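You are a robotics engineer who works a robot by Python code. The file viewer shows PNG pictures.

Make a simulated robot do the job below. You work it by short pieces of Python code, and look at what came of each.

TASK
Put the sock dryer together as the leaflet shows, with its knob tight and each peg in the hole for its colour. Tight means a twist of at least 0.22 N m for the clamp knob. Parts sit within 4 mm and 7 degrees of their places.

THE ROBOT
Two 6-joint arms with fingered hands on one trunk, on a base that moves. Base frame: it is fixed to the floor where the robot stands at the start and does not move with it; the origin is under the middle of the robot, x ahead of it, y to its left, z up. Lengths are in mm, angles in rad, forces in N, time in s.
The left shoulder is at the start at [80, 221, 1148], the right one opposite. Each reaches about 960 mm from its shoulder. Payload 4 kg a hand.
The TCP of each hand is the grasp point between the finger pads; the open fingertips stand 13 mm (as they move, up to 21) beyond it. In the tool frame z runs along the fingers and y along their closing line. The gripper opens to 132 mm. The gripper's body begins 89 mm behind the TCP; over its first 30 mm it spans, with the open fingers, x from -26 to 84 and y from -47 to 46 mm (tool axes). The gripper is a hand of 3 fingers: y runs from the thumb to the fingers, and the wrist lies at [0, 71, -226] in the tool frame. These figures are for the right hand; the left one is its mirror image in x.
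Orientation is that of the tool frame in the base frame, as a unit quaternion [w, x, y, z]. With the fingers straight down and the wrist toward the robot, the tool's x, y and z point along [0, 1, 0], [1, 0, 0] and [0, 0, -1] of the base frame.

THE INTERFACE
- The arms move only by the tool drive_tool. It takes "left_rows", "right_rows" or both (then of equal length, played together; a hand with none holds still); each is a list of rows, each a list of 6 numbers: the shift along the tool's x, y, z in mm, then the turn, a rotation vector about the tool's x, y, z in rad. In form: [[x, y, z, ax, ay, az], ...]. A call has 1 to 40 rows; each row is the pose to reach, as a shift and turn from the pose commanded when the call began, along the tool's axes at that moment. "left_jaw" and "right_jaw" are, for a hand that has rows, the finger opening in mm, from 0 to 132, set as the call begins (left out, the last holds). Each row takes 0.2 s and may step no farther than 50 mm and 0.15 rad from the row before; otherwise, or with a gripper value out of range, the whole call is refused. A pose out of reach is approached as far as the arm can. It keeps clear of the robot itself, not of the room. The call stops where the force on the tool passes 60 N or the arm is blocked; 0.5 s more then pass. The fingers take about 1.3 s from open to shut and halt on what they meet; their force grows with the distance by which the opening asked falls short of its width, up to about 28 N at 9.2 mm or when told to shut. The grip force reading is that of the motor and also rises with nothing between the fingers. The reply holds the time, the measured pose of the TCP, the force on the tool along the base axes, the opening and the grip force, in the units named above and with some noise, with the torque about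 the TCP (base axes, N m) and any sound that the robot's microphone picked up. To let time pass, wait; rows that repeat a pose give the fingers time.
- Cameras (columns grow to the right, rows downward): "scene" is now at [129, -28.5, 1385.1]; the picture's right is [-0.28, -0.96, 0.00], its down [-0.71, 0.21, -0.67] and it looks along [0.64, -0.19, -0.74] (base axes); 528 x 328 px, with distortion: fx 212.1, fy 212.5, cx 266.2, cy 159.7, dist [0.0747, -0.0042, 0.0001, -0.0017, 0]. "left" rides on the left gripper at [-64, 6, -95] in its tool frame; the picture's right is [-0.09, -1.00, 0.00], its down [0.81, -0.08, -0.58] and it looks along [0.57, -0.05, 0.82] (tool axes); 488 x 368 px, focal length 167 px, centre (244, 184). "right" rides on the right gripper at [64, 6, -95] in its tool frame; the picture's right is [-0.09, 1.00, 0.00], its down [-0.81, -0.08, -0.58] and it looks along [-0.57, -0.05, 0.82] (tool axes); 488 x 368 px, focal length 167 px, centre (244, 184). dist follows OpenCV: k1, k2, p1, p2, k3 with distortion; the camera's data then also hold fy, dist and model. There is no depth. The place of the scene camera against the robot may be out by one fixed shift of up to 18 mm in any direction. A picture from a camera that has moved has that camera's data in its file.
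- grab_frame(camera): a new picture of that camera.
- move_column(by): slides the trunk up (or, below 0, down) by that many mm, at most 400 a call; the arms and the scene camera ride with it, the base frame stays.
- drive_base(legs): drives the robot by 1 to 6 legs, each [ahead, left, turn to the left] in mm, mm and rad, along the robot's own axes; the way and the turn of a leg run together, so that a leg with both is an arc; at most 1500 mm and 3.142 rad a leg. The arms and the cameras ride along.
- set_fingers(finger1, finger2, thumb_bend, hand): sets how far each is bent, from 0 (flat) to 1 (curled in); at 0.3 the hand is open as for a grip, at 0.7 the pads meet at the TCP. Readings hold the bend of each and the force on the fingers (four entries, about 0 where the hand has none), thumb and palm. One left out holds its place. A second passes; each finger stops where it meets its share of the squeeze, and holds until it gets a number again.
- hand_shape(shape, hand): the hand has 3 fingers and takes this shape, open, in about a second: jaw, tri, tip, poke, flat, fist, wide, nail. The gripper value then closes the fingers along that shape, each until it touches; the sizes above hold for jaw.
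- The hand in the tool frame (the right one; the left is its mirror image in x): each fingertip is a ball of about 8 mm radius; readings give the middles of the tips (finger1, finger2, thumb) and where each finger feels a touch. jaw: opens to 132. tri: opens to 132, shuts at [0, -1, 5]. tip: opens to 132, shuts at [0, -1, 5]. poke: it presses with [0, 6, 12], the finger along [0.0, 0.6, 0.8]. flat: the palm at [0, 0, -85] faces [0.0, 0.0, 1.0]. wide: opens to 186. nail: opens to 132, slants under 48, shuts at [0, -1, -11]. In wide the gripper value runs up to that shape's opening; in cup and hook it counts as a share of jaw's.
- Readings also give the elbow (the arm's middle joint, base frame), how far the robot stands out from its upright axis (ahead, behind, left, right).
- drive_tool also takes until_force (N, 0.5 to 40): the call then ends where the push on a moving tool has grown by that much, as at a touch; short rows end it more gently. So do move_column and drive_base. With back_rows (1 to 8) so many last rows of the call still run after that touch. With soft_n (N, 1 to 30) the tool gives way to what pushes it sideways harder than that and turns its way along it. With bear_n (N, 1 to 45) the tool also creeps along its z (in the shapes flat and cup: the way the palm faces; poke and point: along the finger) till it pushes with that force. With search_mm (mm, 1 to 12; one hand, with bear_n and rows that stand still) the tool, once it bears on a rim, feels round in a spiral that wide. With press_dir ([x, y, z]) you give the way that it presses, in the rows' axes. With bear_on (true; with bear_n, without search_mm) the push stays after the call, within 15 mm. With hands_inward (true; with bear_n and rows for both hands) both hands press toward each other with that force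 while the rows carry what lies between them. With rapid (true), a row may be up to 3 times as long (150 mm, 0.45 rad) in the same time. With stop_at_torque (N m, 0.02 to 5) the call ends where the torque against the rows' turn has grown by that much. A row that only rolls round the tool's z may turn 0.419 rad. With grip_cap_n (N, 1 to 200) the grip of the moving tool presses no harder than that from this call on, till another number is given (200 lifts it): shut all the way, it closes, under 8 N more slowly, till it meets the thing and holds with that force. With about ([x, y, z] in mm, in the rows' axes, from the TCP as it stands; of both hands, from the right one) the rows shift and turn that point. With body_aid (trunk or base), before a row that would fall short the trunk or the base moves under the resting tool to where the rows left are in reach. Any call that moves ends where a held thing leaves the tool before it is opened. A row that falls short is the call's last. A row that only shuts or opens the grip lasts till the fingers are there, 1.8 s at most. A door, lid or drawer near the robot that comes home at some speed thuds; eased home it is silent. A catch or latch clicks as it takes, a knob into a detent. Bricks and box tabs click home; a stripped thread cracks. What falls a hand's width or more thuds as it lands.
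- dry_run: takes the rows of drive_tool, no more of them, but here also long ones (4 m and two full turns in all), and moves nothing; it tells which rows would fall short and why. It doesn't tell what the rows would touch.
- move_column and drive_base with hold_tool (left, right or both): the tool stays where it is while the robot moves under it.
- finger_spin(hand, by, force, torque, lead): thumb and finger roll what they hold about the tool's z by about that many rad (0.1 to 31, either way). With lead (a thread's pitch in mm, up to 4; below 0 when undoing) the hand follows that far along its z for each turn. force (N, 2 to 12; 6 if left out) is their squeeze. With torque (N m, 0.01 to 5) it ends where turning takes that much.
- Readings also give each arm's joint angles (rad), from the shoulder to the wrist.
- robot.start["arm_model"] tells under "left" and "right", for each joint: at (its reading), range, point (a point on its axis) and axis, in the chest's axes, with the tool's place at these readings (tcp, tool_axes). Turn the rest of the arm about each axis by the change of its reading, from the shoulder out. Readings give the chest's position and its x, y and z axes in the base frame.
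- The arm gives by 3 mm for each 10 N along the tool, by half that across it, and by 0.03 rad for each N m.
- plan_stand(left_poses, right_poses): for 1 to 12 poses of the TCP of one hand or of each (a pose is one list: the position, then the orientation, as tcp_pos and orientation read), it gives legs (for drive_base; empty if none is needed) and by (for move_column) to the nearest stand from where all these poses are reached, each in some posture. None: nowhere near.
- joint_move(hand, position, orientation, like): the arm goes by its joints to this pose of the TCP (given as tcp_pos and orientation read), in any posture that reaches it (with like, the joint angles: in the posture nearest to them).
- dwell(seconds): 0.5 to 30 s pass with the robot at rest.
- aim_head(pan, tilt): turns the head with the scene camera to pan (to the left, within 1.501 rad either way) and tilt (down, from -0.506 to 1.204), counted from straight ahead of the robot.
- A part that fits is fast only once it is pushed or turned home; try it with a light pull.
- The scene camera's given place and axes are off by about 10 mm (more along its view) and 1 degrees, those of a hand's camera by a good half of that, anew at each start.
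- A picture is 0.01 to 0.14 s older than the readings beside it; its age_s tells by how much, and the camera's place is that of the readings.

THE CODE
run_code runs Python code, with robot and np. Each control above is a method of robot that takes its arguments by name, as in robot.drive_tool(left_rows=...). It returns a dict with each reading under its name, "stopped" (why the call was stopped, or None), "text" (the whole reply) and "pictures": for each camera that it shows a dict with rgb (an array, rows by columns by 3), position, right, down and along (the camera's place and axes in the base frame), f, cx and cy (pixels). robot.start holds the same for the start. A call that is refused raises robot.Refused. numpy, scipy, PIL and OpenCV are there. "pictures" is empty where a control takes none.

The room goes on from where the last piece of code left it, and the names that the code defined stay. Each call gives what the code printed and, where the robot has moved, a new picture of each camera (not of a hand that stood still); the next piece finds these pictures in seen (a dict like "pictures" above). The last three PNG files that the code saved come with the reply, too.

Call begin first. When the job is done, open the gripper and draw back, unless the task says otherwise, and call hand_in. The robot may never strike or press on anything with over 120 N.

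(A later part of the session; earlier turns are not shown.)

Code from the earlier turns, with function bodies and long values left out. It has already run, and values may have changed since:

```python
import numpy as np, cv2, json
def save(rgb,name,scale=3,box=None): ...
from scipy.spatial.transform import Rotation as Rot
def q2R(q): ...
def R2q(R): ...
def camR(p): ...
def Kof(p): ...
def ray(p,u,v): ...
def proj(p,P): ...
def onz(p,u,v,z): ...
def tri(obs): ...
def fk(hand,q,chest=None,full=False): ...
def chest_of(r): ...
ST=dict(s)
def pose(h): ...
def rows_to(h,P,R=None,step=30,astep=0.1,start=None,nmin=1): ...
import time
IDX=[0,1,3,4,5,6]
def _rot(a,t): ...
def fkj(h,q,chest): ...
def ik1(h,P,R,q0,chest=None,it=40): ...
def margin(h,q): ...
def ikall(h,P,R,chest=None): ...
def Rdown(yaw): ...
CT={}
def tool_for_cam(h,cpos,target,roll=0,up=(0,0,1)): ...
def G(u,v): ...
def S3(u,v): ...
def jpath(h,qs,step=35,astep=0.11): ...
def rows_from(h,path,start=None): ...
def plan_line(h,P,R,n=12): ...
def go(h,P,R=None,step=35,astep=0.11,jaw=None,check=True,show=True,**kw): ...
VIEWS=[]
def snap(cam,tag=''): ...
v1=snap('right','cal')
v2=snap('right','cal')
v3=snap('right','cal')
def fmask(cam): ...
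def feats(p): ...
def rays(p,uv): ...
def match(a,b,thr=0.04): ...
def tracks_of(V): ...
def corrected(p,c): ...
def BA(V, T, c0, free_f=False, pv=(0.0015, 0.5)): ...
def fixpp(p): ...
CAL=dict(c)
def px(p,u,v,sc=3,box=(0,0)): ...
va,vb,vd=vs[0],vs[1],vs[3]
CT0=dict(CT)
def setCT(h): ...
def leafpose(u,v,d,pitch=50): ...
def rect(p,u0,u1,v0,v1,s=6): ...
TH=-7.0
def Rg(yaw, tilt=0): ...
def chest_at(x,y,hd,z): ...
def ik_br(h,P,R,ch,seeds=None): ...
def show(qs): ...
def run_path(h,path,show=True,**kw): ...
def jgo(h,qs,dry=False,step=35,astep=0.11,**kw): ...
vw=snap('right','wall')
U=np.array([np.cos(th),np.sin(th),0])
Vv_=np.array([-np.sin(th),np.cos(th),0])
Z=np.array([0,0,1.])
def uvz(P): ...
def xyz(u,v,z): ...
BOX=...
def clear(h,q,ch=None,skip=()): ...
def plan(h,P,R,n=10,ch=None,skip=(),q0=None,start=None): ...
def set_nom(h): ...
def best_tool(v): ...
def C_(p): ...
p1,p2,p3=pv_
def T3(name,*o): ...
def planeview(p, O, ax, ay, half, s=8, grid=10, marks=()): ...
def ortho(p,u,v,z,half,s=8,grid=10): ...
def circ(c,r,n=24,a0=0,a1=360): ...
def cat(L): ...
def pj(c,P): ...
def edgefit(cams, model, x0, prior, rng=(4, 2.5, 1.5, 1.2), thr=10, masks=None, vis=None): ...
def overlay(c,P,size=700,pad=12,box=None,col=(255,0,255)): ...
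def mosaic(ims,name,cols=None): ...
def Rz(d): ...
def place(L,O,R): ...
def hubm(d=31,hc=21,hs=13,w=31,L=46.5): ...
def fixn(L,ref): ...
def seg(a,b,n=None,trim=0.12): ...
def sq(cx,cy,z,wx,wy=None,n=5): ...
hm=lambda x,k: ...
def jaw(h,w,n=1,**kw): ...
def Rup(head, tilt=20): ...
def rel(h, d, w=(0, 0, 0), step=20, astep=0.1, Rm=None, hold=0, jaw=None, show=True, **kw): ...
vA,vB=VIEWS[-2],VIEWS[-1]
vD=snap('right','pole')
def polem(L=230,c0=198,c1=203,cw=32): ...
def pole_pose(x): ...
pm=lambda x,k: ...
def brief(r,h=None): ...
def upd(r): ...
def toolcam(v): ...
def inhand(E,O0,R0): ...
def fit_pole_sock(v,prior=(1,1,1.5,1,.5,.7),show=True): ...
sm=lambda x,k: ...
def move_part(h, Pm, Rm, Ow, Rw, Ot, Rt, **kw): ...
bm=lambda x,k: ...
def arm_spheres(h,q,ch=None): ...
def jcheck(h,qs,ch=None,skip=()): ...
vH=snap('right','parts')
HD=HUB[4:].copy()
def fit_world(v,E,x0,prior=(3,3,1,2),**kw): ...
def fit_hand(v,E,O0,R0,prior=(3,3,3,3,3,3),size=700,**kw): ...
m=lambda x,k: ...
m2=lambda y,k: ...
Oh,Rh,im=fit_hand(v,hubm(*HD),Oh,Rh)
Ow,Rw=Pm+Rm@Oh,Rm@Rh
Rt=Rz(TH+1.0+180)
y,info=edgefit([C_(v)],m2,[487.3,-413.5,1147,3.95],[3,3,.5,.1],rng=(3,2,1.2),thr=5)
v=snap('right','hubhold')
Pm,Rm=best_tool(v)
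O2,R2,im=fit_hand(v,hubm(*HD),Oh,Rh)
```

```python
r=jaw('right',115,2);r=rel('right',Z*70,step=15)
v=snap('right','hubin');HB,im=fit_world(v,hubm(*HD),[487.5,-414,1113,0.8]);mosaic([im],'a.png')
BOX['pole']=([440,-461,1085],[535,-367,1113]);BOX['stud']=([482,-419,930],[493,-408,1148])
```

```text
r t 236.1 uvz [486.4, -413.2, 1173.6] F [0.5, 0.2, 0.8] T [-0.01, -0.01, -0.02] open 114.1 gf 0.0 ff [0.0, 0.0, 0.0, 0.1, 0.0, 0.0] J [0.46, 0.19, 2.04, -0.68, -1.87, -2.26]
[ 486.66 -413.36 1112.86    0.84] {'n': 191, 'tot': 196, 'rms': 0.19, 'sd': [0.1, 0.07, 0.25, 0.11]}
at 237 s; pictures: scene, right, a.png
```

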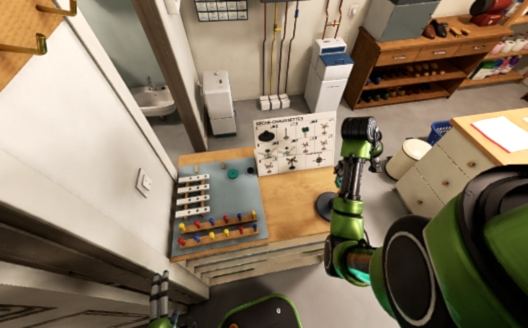

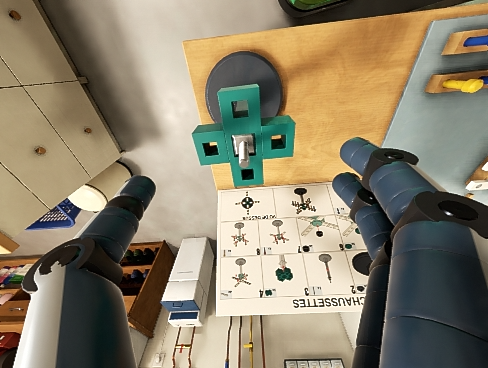

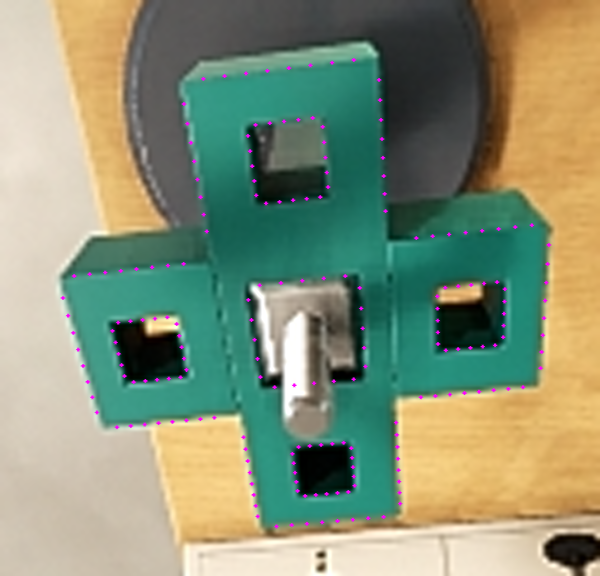

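```python
def chest_t(u,v,hd,z): p=xyz(u,v,z);return chest_at(p[0],p[1],TH+hd,z)
def summ(h,P,R,ch,skip=('table',)):
    qs=ik_br(h,P,R,ch);return [(q[IDX].round(2).tolist(),{k:v for k,v in clear(h,q,ch,skip).items() if v[0]<50}) for q in qs]
_o=(ST['right_opening'],ST['left_opening']);ST['right_opening']=ST['left_opening']=36
for u0 in(0,35):
  for z in(1250,1300):
    for tilt in(0,7):
        ch=chest_t(u0,0,7,z);print(u0,z,tilt,[summ('right',xyz(u,232,905),Rg(173,tilt),ch) for u in(741.8,682)])
print('right place')
for u0 in(0,35):
  ch=chest_t(u0,0,7,1585)
  for al in(180,270,0):
    d=np.array([np.cos(np.radians(al)),np.sin(np.radians(al))])*84
    print(u0,al,[summ('right',xyz(487+d[0],-413.5+d[1],z),Rg(TH+al-90),ch) for z in(1165,1123)])
print('left')
for u0,v0 in((35,-150),(35,-220)):
  for z in(1500,1585):
    ch=chest_t(u0,v0,0,z);print(u0,v0,z,[summ('left',xyz(u,232,zz),Rg(TH),ch) for u in(562.6,622.3) for zz in(905,950)])
  for al in(0,90,180,270):
    d=np.array([np.cos(np.radians(al)),np.sin(np.radians(al))])*84
    print('   ',al,[summ('left',xyz(487+d[0],-413.5+d[1],z),Rg(TH+al+90),ch) for z in(1165,1123)])
ST['right_opening'],ST['left_opening']=_o
```

```text
0 1250 0 [[], [([-0.6, 0.98, 0.87, -0.45, -1.31, -2.43], {'wall': (28, 'wrist'), 'switch': (8, 'wrist')})]]
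0 1250 7 [[([-0.51, 1.15, 0.53, -0.36, -1.06, -2.39], {'switch': (38, 'wrist')})], [([-0.56, 0.91, 1.0, -0.35, -1.3, -2.42], {'pegs': (49, 'fore'), 'switch': (35, 'wrist')})]]
0 1300 0 [[], [([-0.6, 0.96, 0.77, -0.47, -1.2, -2.37], {'wall': (28, 'wrist'), 'switch': (8, 'wrist')})]]
0 1300 7 [[], [([-0.56, 0.88, 0.92, -0.37, -1.19, -2.38], {'switch': (35, 'wrist')})]]
35 1250 0 [[([-0.57, 1.07, 0.68, -0.45, -1.22, -2.41], {'wall': (28, 'wrist'), 'switch': (11, 'wrist')})], [([-0.63, 0.88, 1.06, -0.46, -1.41, -2.44], {'pegs': (38, 'elbow'), 'wall': (28, 'wrist'), 'switch': (8, 'wrist')})]]
35 1250 7 [[([-0.54, 0.99, 0.85, -0.35, -1.22, -2.42], {'switch': (38, 'wrist')})], [([-0.6, 0.82, 1.17, -0.37, -1.39, -2.42], {'pegs': (24, 'elbow'), 'switch': (35, 'wrist')})]]
35 1300 0 [[([-0.57, 1.07, 0.54, -0.48, -1.09, -2.34], {'wall': (28, 'wrist'), 'switch': (11, 'wrist')})], [([-0.63, 0.84, 0.98, -0.47, -1.31, -2.39], {'wall': (28, 'wrist'), 'switch': (8, 'wrist')})]]
35 1300 7 [[([-0.54, 0.96, 0.75, -0.37, -1.1, -2.37], {'switch': (38, 'wrist')})], [([-0.6, 0.78, 1.1, -0.38, -1.28, -2.38], {'switch': (35, 'wrist')})]]
right place
0 180 [[([0.54, -0.01, 2.25, -0.66, -1.84, -2.3], {'pole': (41, 'tip')})], [([0.54, -0.07, 2.17, -0.64, -1.73, -2.22], {'pole': (18, 'tip')})]]
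0 270 [[([0.87, 0.22, 1.95, 0.45, -1.62, 2.55], {'pole': (40, 'tip')})], [([0.87, 0.18, 1.88, 0.45, -1.51, 2.5], {'pole': (17, 'tip')})]]
0 0 [[], []]
35 180 [[([0.59, -0.09, 2.33, -0.63, -1.82, -2.33], {'pole': (41, 'tip')})], [([0.59, -0.15, 2.25, -0.62, -1.71, -2.25], {'pole': (17, 'tip')})]]
35 270 [[([0.93, 0.17, 2.03, 0.48, -1.66, 2.51], {'pole': (40, 'tip')})], [([0.93, 0.12, 1.96, 0.48, -1.55, 2.46], {'pole': (17, 'tip')})]]
35 0 [[], []]
left
35 -150 1500 [[], [], [], []]
35 -150 1585 [[([0.3, 0.6, 0.57, -0.2, -1.85, -0.29], {'pegs': (-17, 'knuckle'), 'wall': (28, 'wrist'), 'switch': (8, 'wrist')})], [], [], []]
    0 [[([-0.74, 0.73, 1.13, 0.51, -1.37, 2.33], {'pole': (40, 'tip')})], [([-0.74, 0.71, 1.04, 0.52, -1.28, 2.27], {'pole': (16, 'tip')})]]
    90 [[([-0.92, 0.41, 1.67, -0.54, -1.61, -2.37], {'pole': (41, 'tip')})], [([-0.92, 0.37, 1.6, -0.54, -1.51, -2.31], {'pole': (18, 'tip')})]]
    180 [[], []]
    270 [[], []]
35 -220 1500 [[], [], [], []]
35 -220 1585 [[], [([0.42, 0.62, 0.68, -0.28, -1.94, -0.43], {'pegs': (14, 'tip'), 'wall': (28, 'wrist'), 'switch': (8, 'wrist')})], [], []]
    0 [[([-0.64, 0.59, 1.37, 0.54, -1.5, 2.31], {'pole': (40, 'tip')})], [([-0.64, 0.57, 1.29, 0.55, -1.41, 2.25], {'pole': (16, 'tip')})]]
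    90 [[([-0.83, 0.28, 1.87, -0.49, -1.63, -2.47], {'pole': (41, 'tip')})], [([-0.83, 0.24, 1.8, -0.49, -1.52, -2.42], {'pole': (18, 'tip')})]]
    180 [[], []]
    270 [[], [([-0.84, 0.95, 0.59, 0.55, -1.99, 0.95], {'pole': (17, 'tip')})]]
at 237 s; pictures: none, as the robot has not moved
```

```python
mosaic([overlay(C_(vw),np.zeros((0,3)),700,box=[265,195,335,265]),overlay(C_(vH),np.zeros((0,3)),700,box=[265,298,335,368])],'a.png')
mosaic([ortho(x,650,230,z,(90,110),3.5) for x,z in((p2,894),(vH,894),(va,894))],'b.png')
```

```text
at 237 s; pictures: a.png, b.png
```

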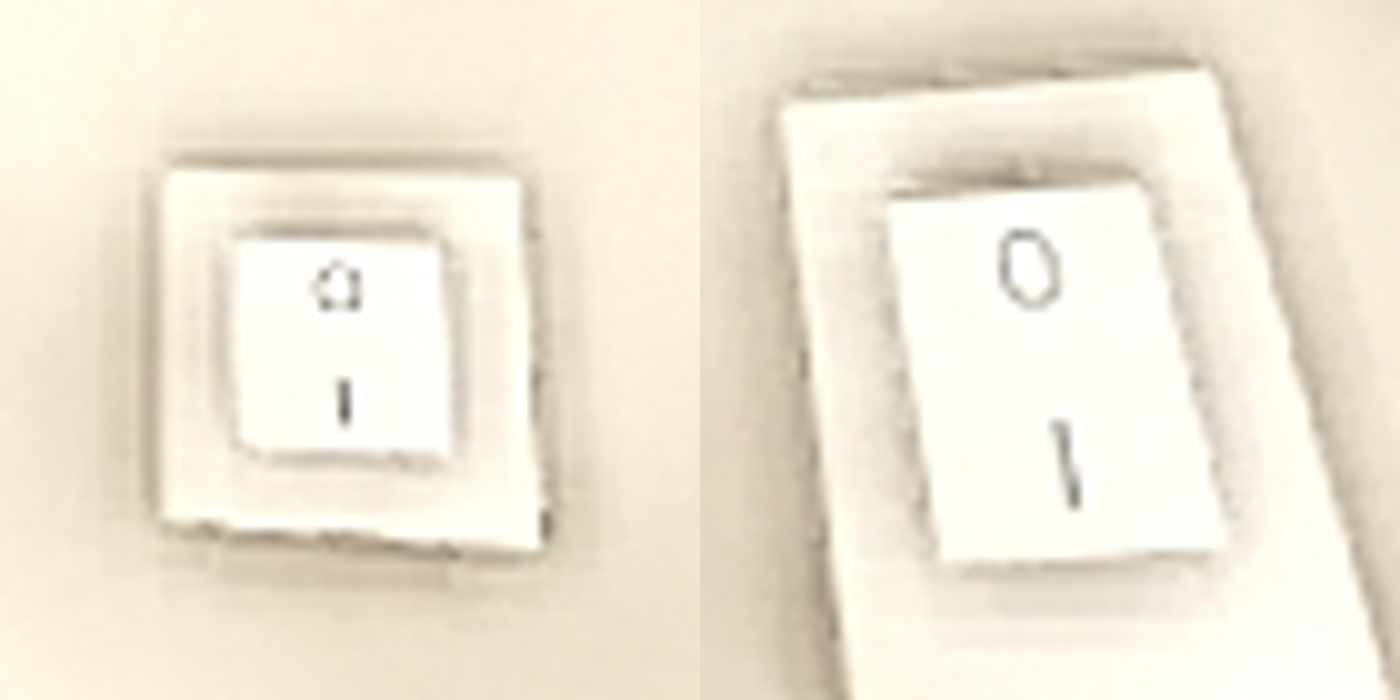

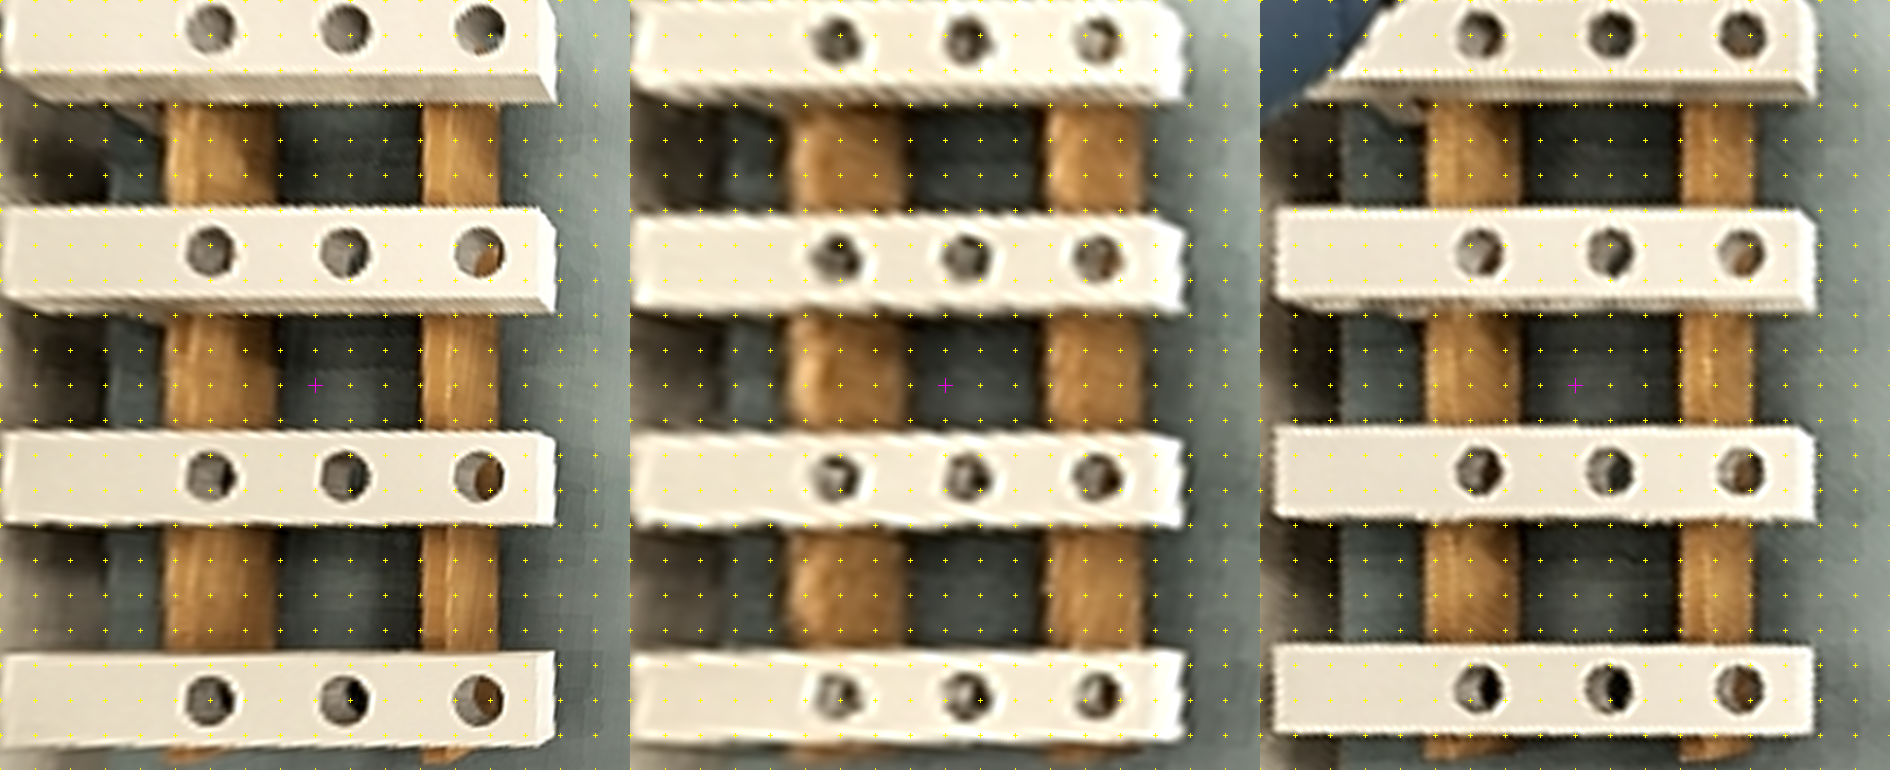

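```python
vl=snap('left','wall')
print(uvz(tri([(C_(vw),298.3,223.2),(C_(vH),297.5,324.3)])[0]),uvz(tri([(C_(vw),281.2,211.7),(C_(vH),272.7,308.2)])[0]),uvz(tri([(C_(vw),316.5,212.3),(C_(vH),315.8,304.7)])[0]))
save(vl['rgb'],'a.png',5,(40,0,330,160))
for nm,vv,pt in[('mat edge p2',p2,(900/3,529/3)),('mat edge p3',p3,(700/3,619/3)),('tab edge p3',p3,(560/3,628/3)),('mat edge va',va,(560/3,962/3))]: print(nm,uvz(onz(C_(vv),*pt,867)))
T3('casing',(p3,655,622),(p1,500,840),(vA,701,622),(vD,783,785))
```

```text
[ 581.49  354.11 1135.58] [ 622.47  362.3  1107.47] [ 540.28  357.48 1108.41]
mat edge p2 [513.05 323.69 867.  ]
mat edge p3 [789.69 325.69 867.  ]
tab edge p3 [895.6  317.56 867.  ]
mat edge va [540.48 331.04 867.  ]
casing [849.7 366.5 840.5] [11.6, 4.8, 9.1, 3.1]
at 237 s; pictures: scene, a.png
```

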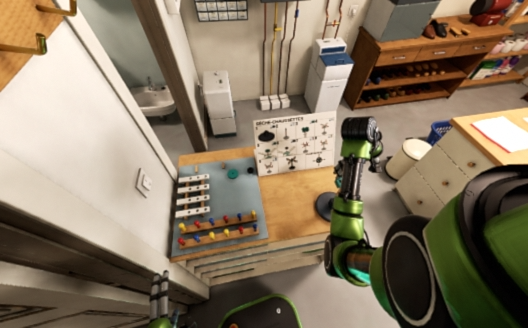

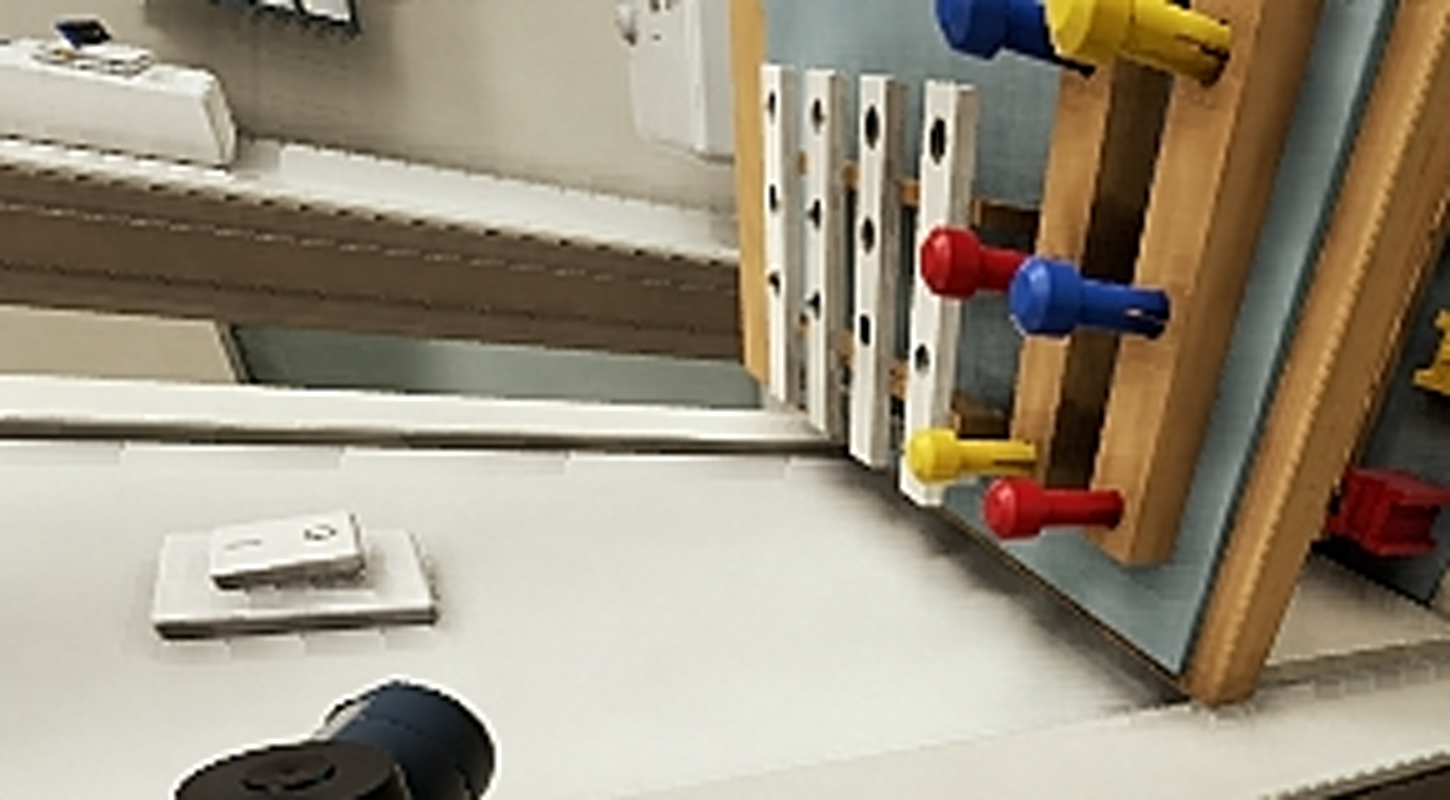

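```python
print(uvz(tri([(C_(vw),298.3,223.2),(C_(vH),297.5,324.3),(C_(vl),103.6,105.8)])[0]))
BOX['wall']=([230,342,0],[1100,500,2500]);BOX['switch']=([535,332,1100],[630,400,1195]);BOX['hooks']=([350,230,1560],[750,400,1900])
CT['left']=(np.array([-64,6,-95.]),CT0['left'][1])
LC=[];q0=ST['left_joint angles'];st=pose('left')
for cp,tg,roll in[((330,140,1160),(600,200,880),90),((420,60,1200),(650,60,880),55),((400,-20,1180),(700,-150,900),20),((450,-20,1200),(720,-250,1000),-10),((480,100,1130),(620,100,880),30)]:
    P,R=tool_for_cam('left',xyz(*cp),xyz(*tg),roll);o=plan('left',P,R,q0=q0,start=st);print(uvz(P).round(0),uvz(R[:,2]),o);q0=o[2];st=(P,R);LC.append((P,R))
```

```text
[ 581.38  315.24 1141.61]
[ 409.  155. 1078.] [ 0.68 -0.44 -0.58] (True, 0.19, [-0.0, -0.34, 0.0, 2.16, 0.41, -1.76, -0.3], {'pegs': (77, 'tip'), 'wall': (28, 'wrist')})
[ 488.   58. 1108.] [ 0.74 -0.47 -0.47] (True, 0.26, [-0.21, -0.17, 0.0, 1.99, 0.74, -1.55, 0.22], {'pegs': (75, 'tip'), 'wall': (33, 'wrist')})
[ 481.  -56. 1107.] [ 0.81 -0.57 -0.12] (True, 0.51, [-0.47, -0.2, 0.0, 1.75, 1.2, -0.98, -0.0], {'wall': (87, 'fore')})
[ 527.  -85. 1146.] [ 0.82 -0.57  0.09] (True, 0.84, [-0.49, -0.05, 0.0, 1.48, 1.8, -0.97, -0.26], {})
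[ 538.   99. 1031.] [ 0.83 -0.29 -0.47] (True, 0.81, [-0.14, -0.13, 0.0, 1.68, 0.93, -1.2, 0.32], {'pegs': (41, 'tip'), 'wall': (65, 'wrist')})
at 237 s; pictures: none, as the robot has not moved
```

```python
BOX['wall']=([230,322,0],[1100,500,2500]);BOX['switch']=([535,305,1100],[630,400,1195])
LC=[];q0=ST['left_joint angles'];st=pose('left')
for cp,tg,roll in[((300,70,1160),(600,170,880),90),((420,10,1200),(650,30,880),55),((400,-20,1180),(700,-150,900),20),((450,-20,1200),(720,-250,1000),-10),((480,70,1140),(620,90,880),30)]:
    P,R=tool_for_cam('left',xyz(*cp),xyz(*tg),roll);o=plan('left',P,R,q0=q0,start=st);print(uvz(P).round(0),uvz(R[:,2]),o);q0=o[2];st=(P,R);LC.append((P,R))
P,R=pose('left');go('left',P-Vv_*70,R)
lvs=[]
for P,R in LC:
    go('left',P,R,show=False);lvs.append(snap('left','cal'))
save(lvs[0]['rgb'],'a.png',2.5);save(lvs[2]['rgb'],'b.png',2.5);save(lvs[4]['rgb'],'c.png',2.5)
```

```text
[ 382.   95. 1084.] [ 0.76 -0.35 -0.54] (True, 0.19, [-0.34, -0.47, 0.0, 2.25, 0.31, -1.5, 0.06], {'wall': (57, 'knuckle')})
[ 488.   14. 1108.] [ 0.78 -0.41 -0.47] (True, 0.34, [-0.39, -0.17, 0.0, 1.99, 0.65, -1.39, 0.42], {'pegs': (83, 'tip'), 'wall': (87, 'wrist')})
[ 481.  -56. 1107.] [ 0.81 -0.57 -0.12] (True, 0.59, [-0.47, -0.2, 0.0, 1.75, 1.2, -0.98, -0.0], {})
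[ 527.  -85. 1146.] [ 0.82 -0.57  0.09] (True, 0.84, [-0.49, -0.05, 0.0, 1.48, 1.8, -0.97, -0.26], {})
[ 536.   77. 1040.] [ 0.86 -0.17 -0.48] (True, 0.82, [-0.28, -0.17, 0.0, 1.75, 0.82, -1.01, 0.56], {'pegs': (52, 'tip'), 'wall': (77, 'fore')})
l t 238.8 uvz [234.8, 182.3, 1057.0] F [-0.1, -0.1, 0.6] T [0.02, -0.05, 0.02] open 131.8 gf 0.1 ff [0.0, 0.0, 0.1, 0.0, 0.1, 0.0] J [-1.25, -0.87, 2.34, -0.29, -1.38, 1.3]
at 250 s; pictures: scene, left, a.png, b.png, c.png
```

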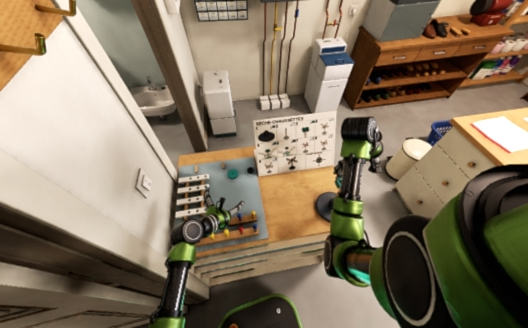

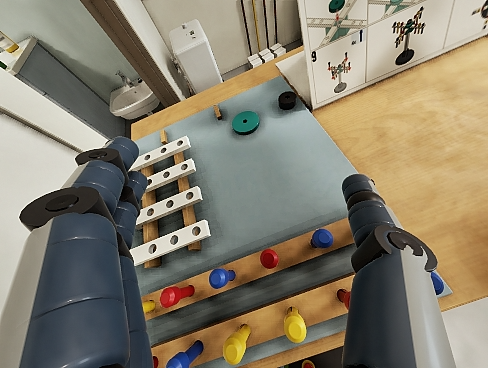

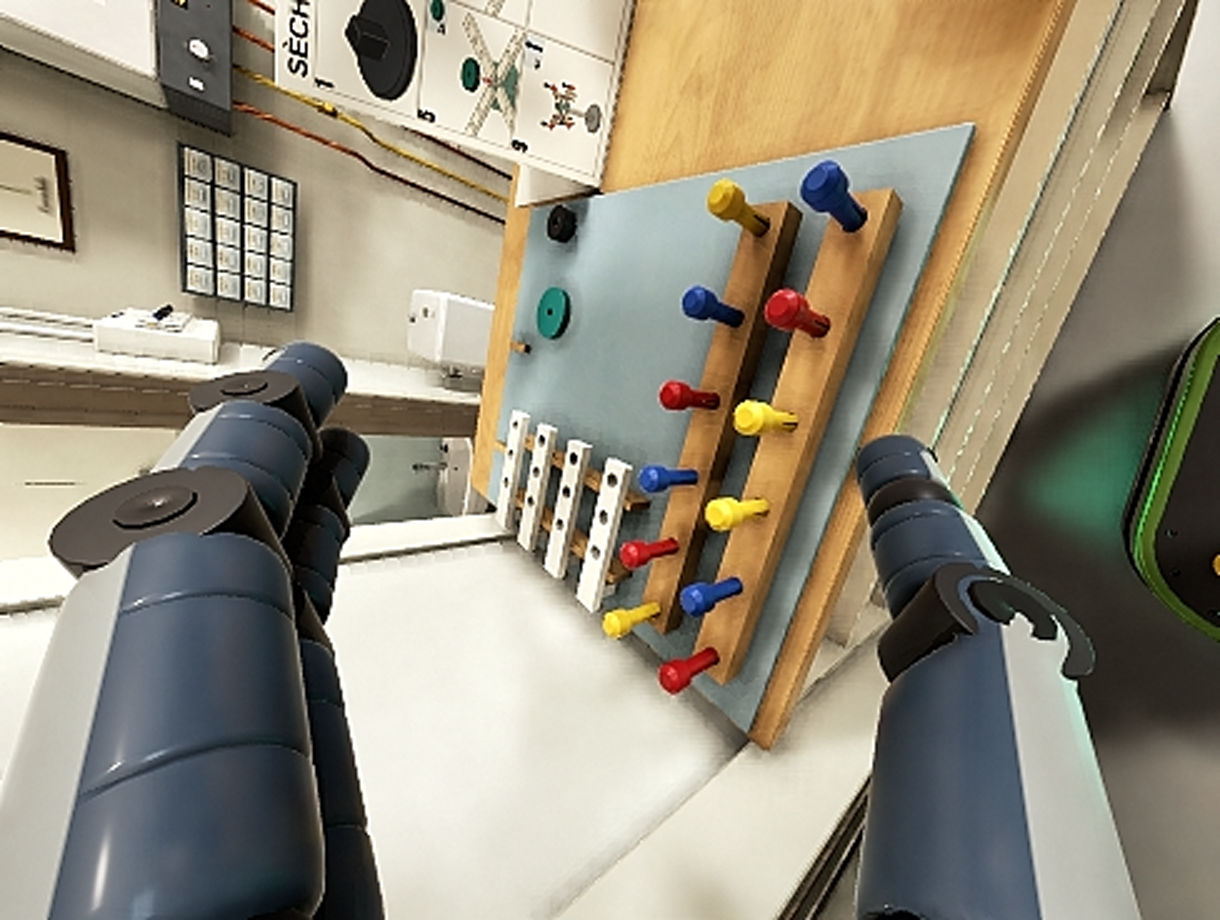

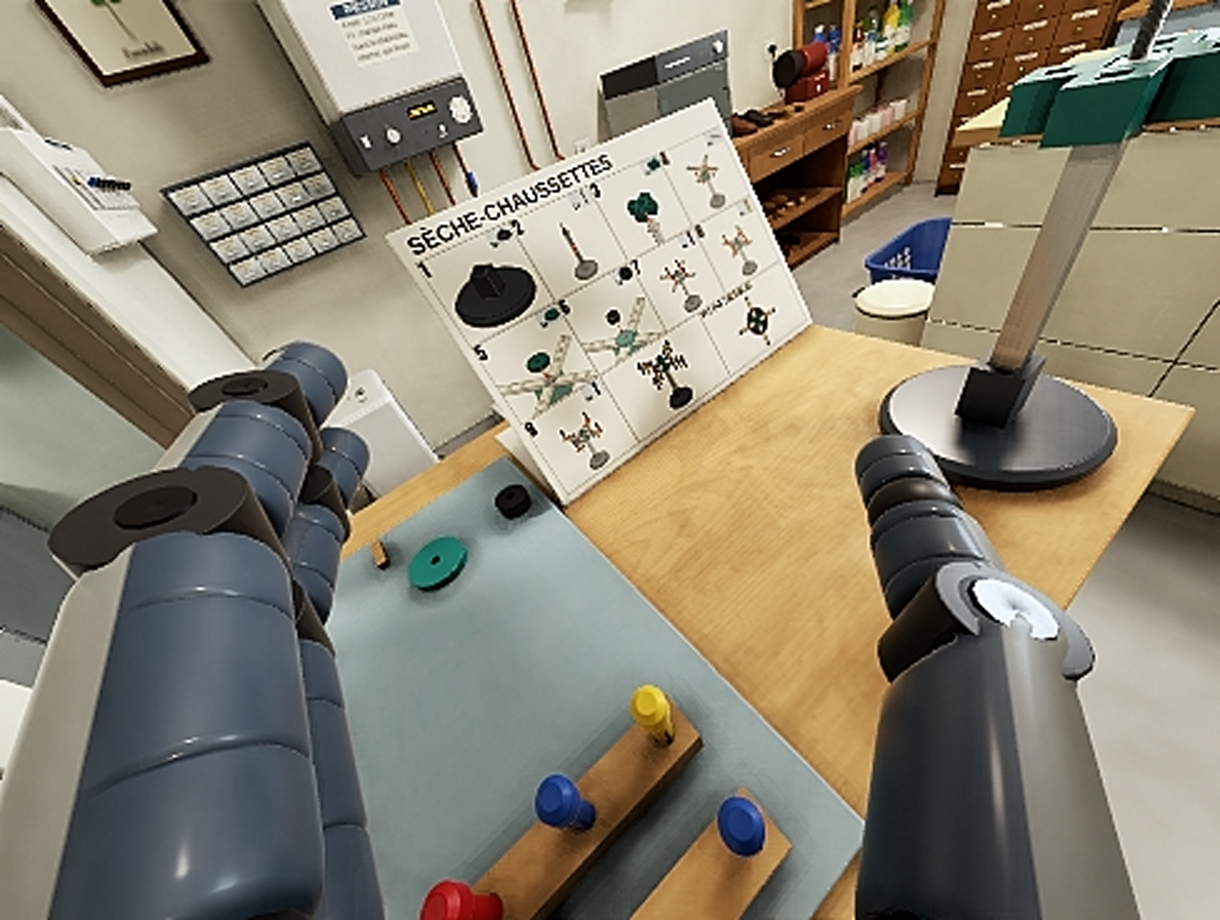

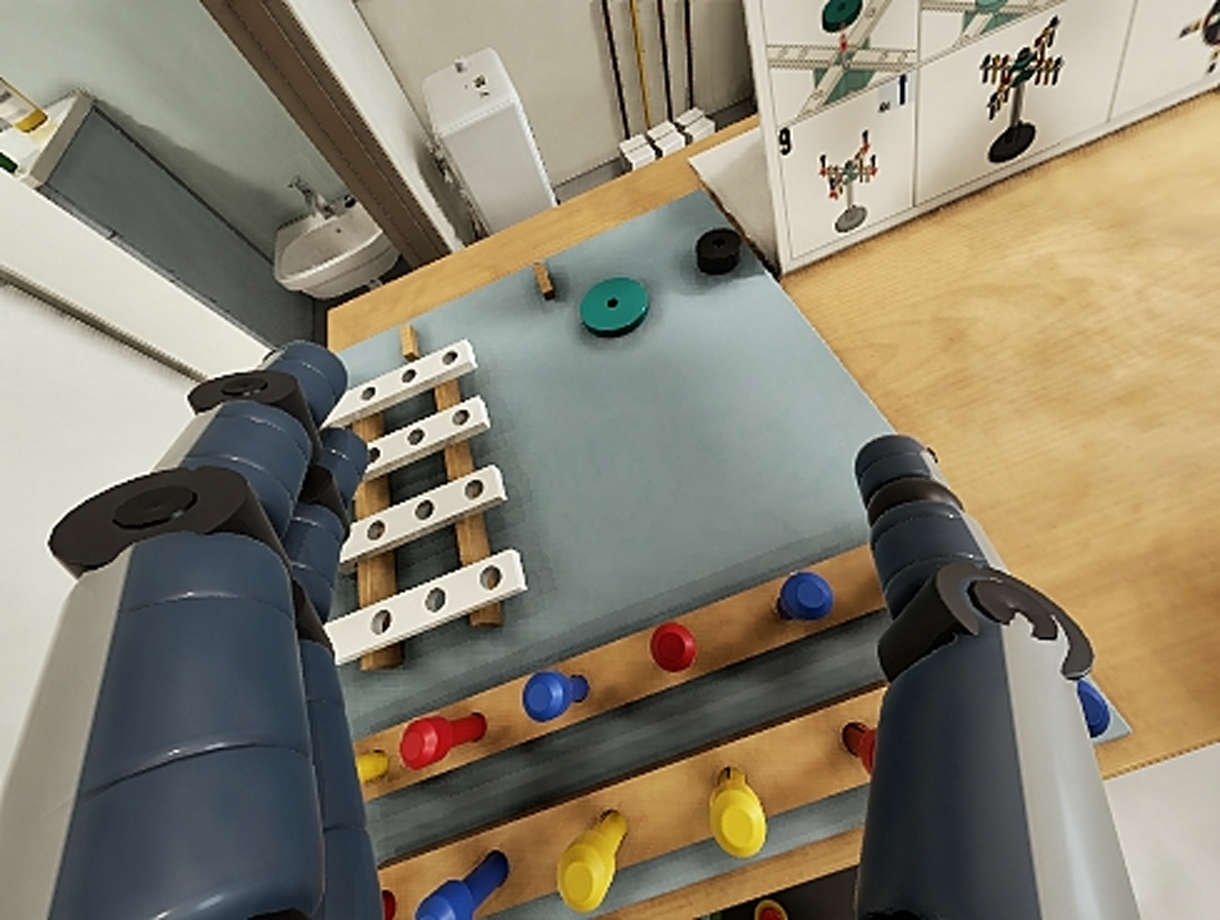

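```python
for v in VIEWS: fixpp(v)
V=lvs+[vl,v1,v2,v3,va,vb,vd,p1]
t0=time.time();T=tracks_of(V);print(len(V),len(T),sum(len(t)>2 for t in T),sum(any(i<6 for i,_ in t) for t in T))
c,pv,X,e,sd=BA(V,T,CAL,False,pv=(0.0015,0.7))
for k in c: print(k,np.round(c[k],4).tolist())
print('sd',sd.round(4).tolist(),'med',np.median(e),(e<1).mean());print((pv*[1000,1000,1000,1,1,1]).round(1),time.time()-t0)
CAL['left']=c['left'];set_nom('left')
print(uvz(tri([(C_(vw),298.3,223.2),(C_(vH),297.5,324.3),(C_(vl),103.6,105.8)])[0]))
print(proj(toolcam(lvs[0]),ST['left_fingertips']))
```

```text
13 2144 613 1407
left [-0.0082, 0.005, -0.0023, -3.7781, -2.2953, 9.6992, 0.0, 0.0009, 0.0]
right [-0.0085, -0.0087, 0.0111, 0.6462, -2.846, 13.6238, 0.0, -0.0006, -0.0002]
sd [0.0012, 0.0011, 0.0014, 0.6987, 0.5924, 0.7722, 0.0001, 0.01, 0.01, 0.0011, 0.0011, 0.0014, 0.6379, 0.5172, 0.7778, 0.0001, 0.01, 0.01] med 0.17684144376942873 0.7955801104972375
[[ 0.6  0.5  1.5 -0.6  0.2 -0.8]
 [ 0.4  0.6  0.2 -0.6 -0.1  0.4]
 [-0.8 -0.4  0.3 -0.4  0.7  0.8]
 [-0.7 -1.6  0.2  0.6 -1.3 -1. ]
 [ 0.3  1.2 -1.6  0.7  0.8  0.6]
 [ 0.2 -0.2 -0.6  0.4 -0.4  0.1]
 [-0.   1.3 -0.5  0.6 -0.   1.1]
 [ 2.5  0.   0.8  0.2  0.  -0.7]
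 [-0.6  0.2  0.9 -0.4  0.5  0.3]
 [ 0.  -1.1 -0.9 -0.3  0.  -1.1]
 [-0.3 -0.3 -0.1  0.7 -0.4  0.6]
 [-1.2  0.4 -0.9 -0.7  0.4  0. ]
 [-0.4 -0.6  0.6 -0.1 -0.5 -0.2]] 146.0855815410614
[-63.     5.14 -95.02] [-1.43  0.47  0.78] [-58.97   8.55 -85.76]
[ 581.49  322.61 1139.67]
[[122.7  148.79]
 [135.26 182.96]
 [358.49 187.16]]
at 250 s; pictures: none, as the robot has not moved
```

```python
def go(h,P,R=None,step=35,astep=0.11,jaw=None,show=True,skip=(),minc=8,**kw):
    if R is None:R=pose(h)[1]
    o=plan(h,np.array(P,float),R,12,skip=skip)
    bad={k:v for k,v in o[3].items() if v[0]<minc}
    if not o[0] or bad: print('PLAN',o);raise RuntimeError('plan')
    rows=rows_to(h,P,R,step,astep)
    if len(rows)>40: raise RuntimeError('too long')
    d=robot.dry_run(**{h+'_rows':rows})['text']
    if not d.startswith('every'): print('DRY:',d);raise RuntimeError('not reachable')
    a={h+'_rows':rows}
    if jaw is not None:a[h+'_jaw']=jaw
    r=upd(robot.drive_tool(**a,**kw))
    if show or r['stopped']:brief(r,h)
    return r
LPARK=[0.0,-0.95,2.35,0,-1.1,0]
way=[[-0.25,-0.45,2.2,0.4,-1.2,0.2],[-0.15,-0.95,2.35,0.1,-1.1,0.1]]
print(jcheck('left',way));jgo('left',way)
print(uvz(ST['left_elbow']),[uvz(pose('left')[0]+pose('left')[1]@np.array(t)).round(0) for t in ST['left_fingertips']])
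P,R=pose('right');go('right',P+Z*30+U*20,R,jaw=40)
go('right',xyz(590,-50,1205),Rg(150))
go('right',xyz(660,120,1100),Rg(173,7))
```

```text
{'pegs': (56, 'tip'), 'wall': (55, 'wrist')}
n 14 min [ 277.   20. 1051.] max [ 527.  185. 1117.] end [ 277.  185. 1054.]
l t 253.8 uvz [251.4, 217.1, 1054.0] F [0.5, 0.1, 0.3] T [0.0, 0.0, -0.01] open 131.8 gf 0.0 ff [0.1, 0.0, 0.0, 0.0, 0.1, 0.1] J [-0.14, -0.95, 2.35, 0.1, -1.09, 0.09]
[-232.63  232.99 1329.7 ] [array([ 297.,  216., 1114.]), array([ 294.,  240., 1111.]), array([214., 206., 990.])]
r t 254.7 uvz [506.4, -414.2, 1203.4] F [-0.2, -0.1, -0.1] T [0.0, -0.06, -0.03] open 63.2 gf 0.1 ff [0.0, 0.0, 0.0, 0.0, 0.0, 0.0] J [0.45, 0.28, 2.02, -0.7, -1.93, -2.29]
r t 258.4 uvz [588.6, -50.2, 1204.8] F [0.0, 0.4, 0.3] T [-0.01, 0.0, -0.03] open 39.1 gf 0.0 ff [0.1, 0.0, 0.0, 0.0, 0.0, 0.1] J [-0.3, 0.36, 1.9, -0.5, -1.72, -2.53]
r t 260.3 uvz [660.6, 120.0, 1101.0] F [-0.8, 0.2, 0.8] T [-0.05, 0.02, 0.02] open 39.1 gf 0.1 ff [0.0, 0.0, 0.0, 0.0, 0.1, 0.0] J [-0.44, 0.54, 1.28, -0.28, -1.17, -2.52]
at 260 s; pictures: scene, right, left
```

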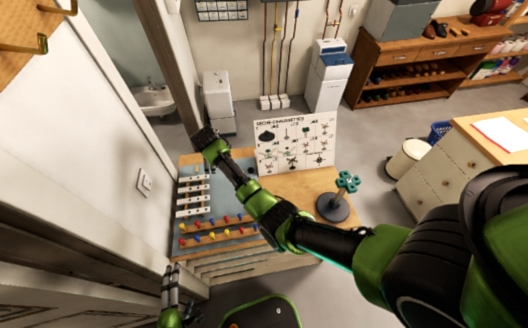

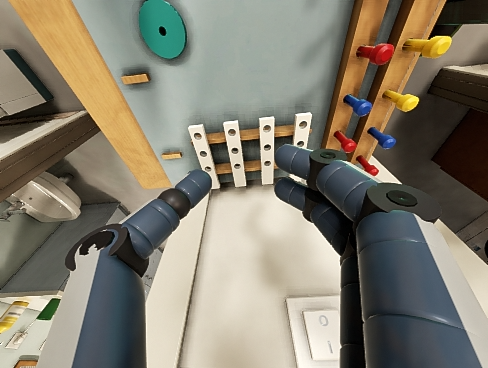

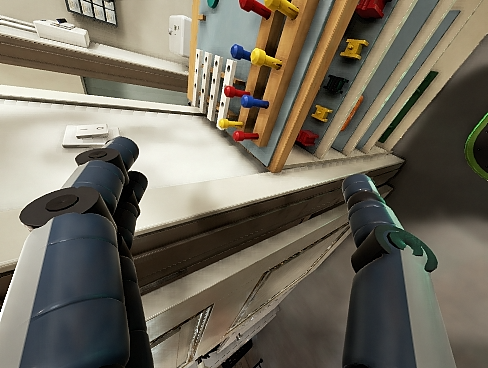

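```python
RA=Rg(173,7)
go('right',xyz(690,150,1110),RA,show=False)
for z in(1480,1400,1330,1255):
    ch=chest_at(2,0,0,z);print(z,summ('right',xyz(690,150,1010),RA,ch),summ('right',xyz(741.8,230,950),RA,ch),summ('right',xyz(741.8,230,904),RA,ch))
r=upd(robot.move_column(by=-100));r=upd(robot.move_column(by=-228,hold_tool='right'));brief(r);print(r['chest position'])
go('right',xyz(741.8,228,950),RA)
v=snap('right','arm4');save(v['rgb'],'a.png',3)
```

```text
1480 [([-0.45, 0.69, 1.05, -0.31, -1.1, -2.47], {})] [] []
1400 [([-0.45, 0.73, 1.21, -0.29, -1.29, -2.54], {})] [] []
1330 [([-0.45, 0.8, 1.29, -0.28, -1.44, -2.58], {})] [([-0.51, 1.14, 0.45, -0.38, -0.97, -2.35], {})] []
1255 [([-0.45, 0.9, 1.33, -0.27, -1.57, -2.62], {'pegs': (46, 'elbow')})] [([-0.51, 1.14, 0.65, -0.34, -1.17, -2.44], {})] [([-0.51, 1.12, 0.56, -0.35, -1.06, -2.39], {})]
l t 267.4 uvz [249.6, 217.9, 726.0] F [0.0, -0.3, -0.5] T [0.01, 0.01, 0.03] open 131.8 gf 0.0 ff [0.0, 0.0, 0.0, 0.0, 0.0, 0.1] J [-0.14, -0.95, 2.35, 0.1, -1.09, 0.09]
r t 267.4 uvz [687.7, 149.5, 1010.7] F [-1.0, 0.2, -0.4] T [0.02, -0.01, -0.01] open 39.1 gf 0.0 ff [0.0, 0.0, 0.0, 0.0, 0.0, 0.0] J [-0.45, 0.9, 1.35, -0.27, -1.59, -2.62]
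[0.9, 0.4, 1252.5]
r t 268.7 uvz [742.6, 228.0, 950.6] F [0.0, 0.3, -0.2] T [-0.01, -0.01, 0.02] open 39.0 gf 0.0 ff [0.0, 0.0, 0.0, 0.0, 0.0, 0.1] J [-0.5, 1.13, 0.7, -0.33, -1.19, -2.45]
at 269 s; pictures: scene, right, left, a.png
```

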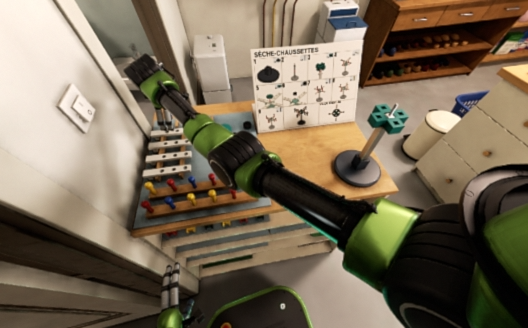

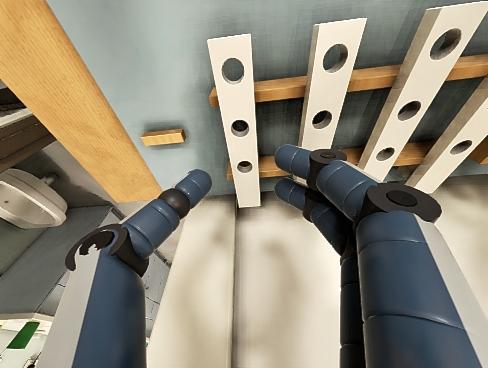

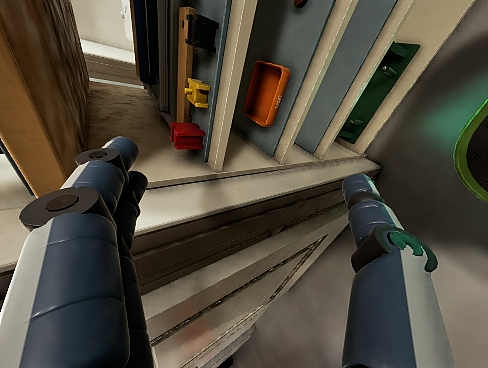

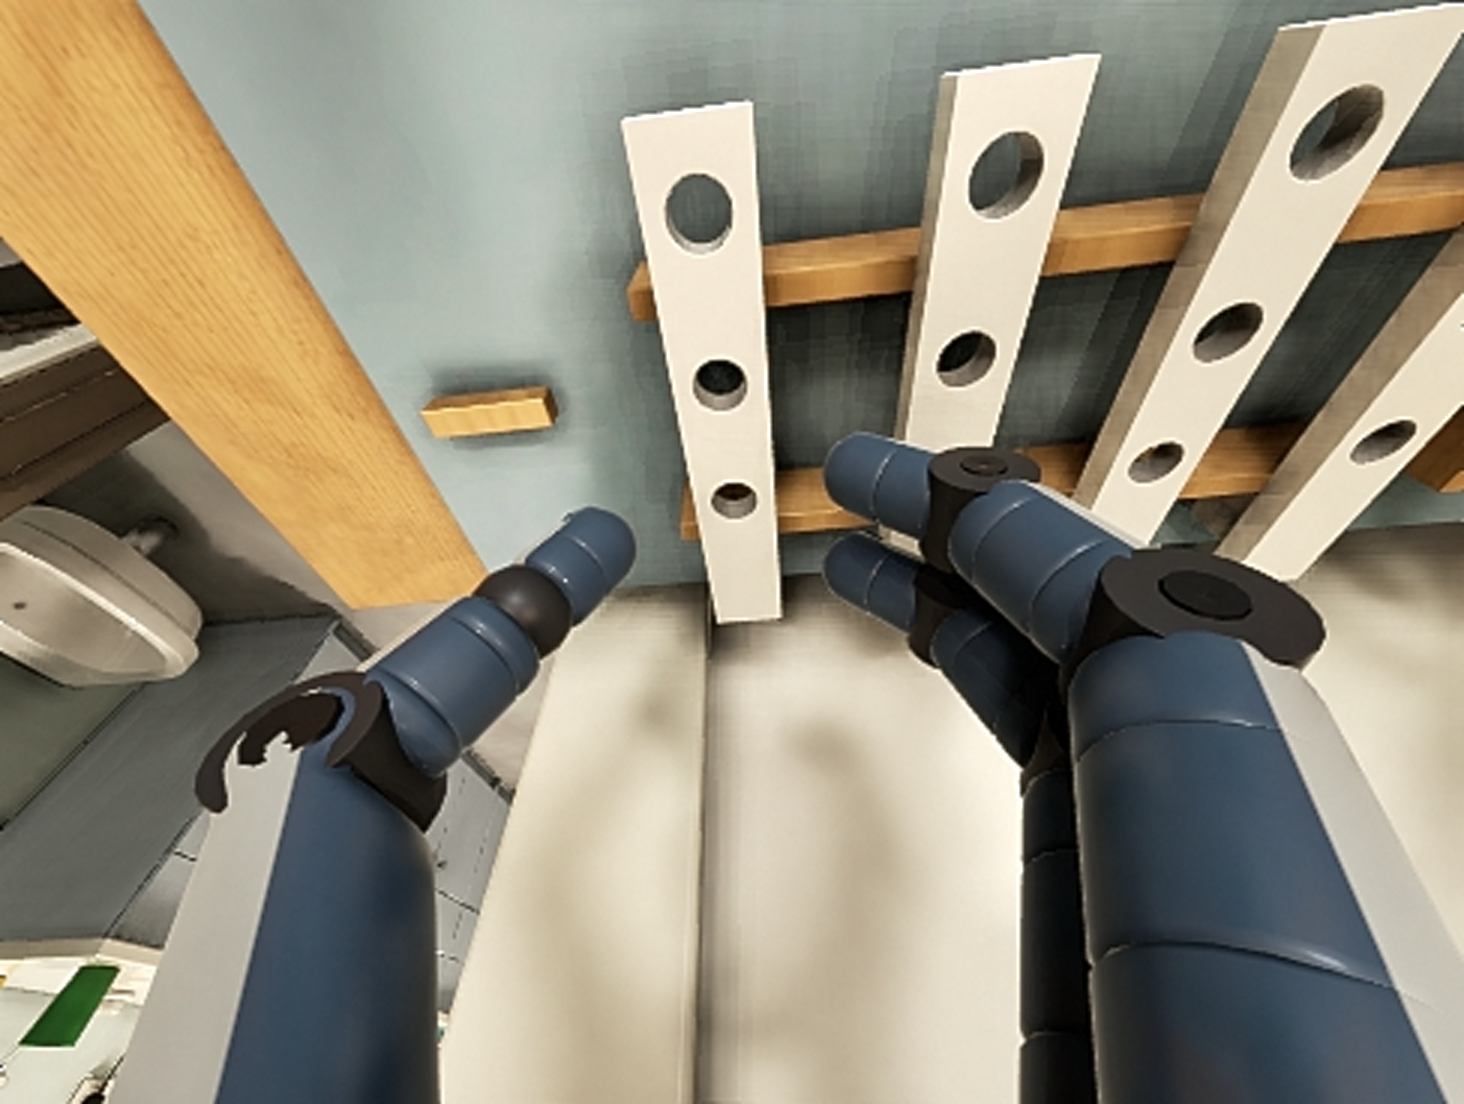

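```python
def armm(p=36,rh=6.5,xi=-56,xo=88,w=24):
    return [circ((i*p,0,0),rh,20) for i in range(3)]+[seg((xi,w/2,0),(xo,w/2,0),50,.02),seg((xi,-w/2,0),(xo,-w/2,0),50,.02),seg((xi,-w/2,0),(xi,w/2,0),10),seg((xo,-w/2,0),(xo,w/2,0),10)]
vA4=v
am=lambda x,k: place(armm(*x[4:]),xyz(*x[:3]),Rz(TH-90+x[3]))
cams=[C_(q) for q in(vA4,p2,p1,vb)]
x,info=edgefit(cams,am,[741.8,247.8,906,0,36,6.5,-56,88,24],[3,3,3,2,1,1,3,3,1],rng=(3,2,1.2));print(x,info)
AD=x[4:].copy();A4=x[:4].copy()
m=lambda y,k: place([seg((10,12,-y[0]),(80,12,-y[0]),20)],xyz(682,x[1],x[2]),Rz(TH-90))
y,info=edgefit([cams[0]],m,[12],[5]);print('thick',y,info)
mosaic([overlay(cams[0],np.vstack([am(x,0)[0],m(y,0)[0]]),900),overlay(cams[1],am(x,0)[0],900)],'a.png')
xx,im=fit_world(vA4,armm(*AD),A4);Pm,Rm=best_tool(vA4);print(uvz(Pm))
```

```text
[742.56 249.49 904.34  -0.03  36.13   6.7  -56.28  88.74  24.31] {'n': 719, 'tot': 720, 'rms': 0.17, 'sd': [0.05, 0.15, 0.1, 0.05, 0.09, 0.05, 0.25, 0.17, 0.08]}
thick [10.24] {'n': 19, 'tot': 20, 'rms': 0.16, 'sd': [0.34]}
[740.38 252.11 903.22  -0.57] {'n': 52, 'tot': 180, 'rms': 0.25, 'sd': [0.19, 0.3, 0.27, 0.41]}
[742.36 227.75 950.56]
at 269 s; pictures: a.png
```

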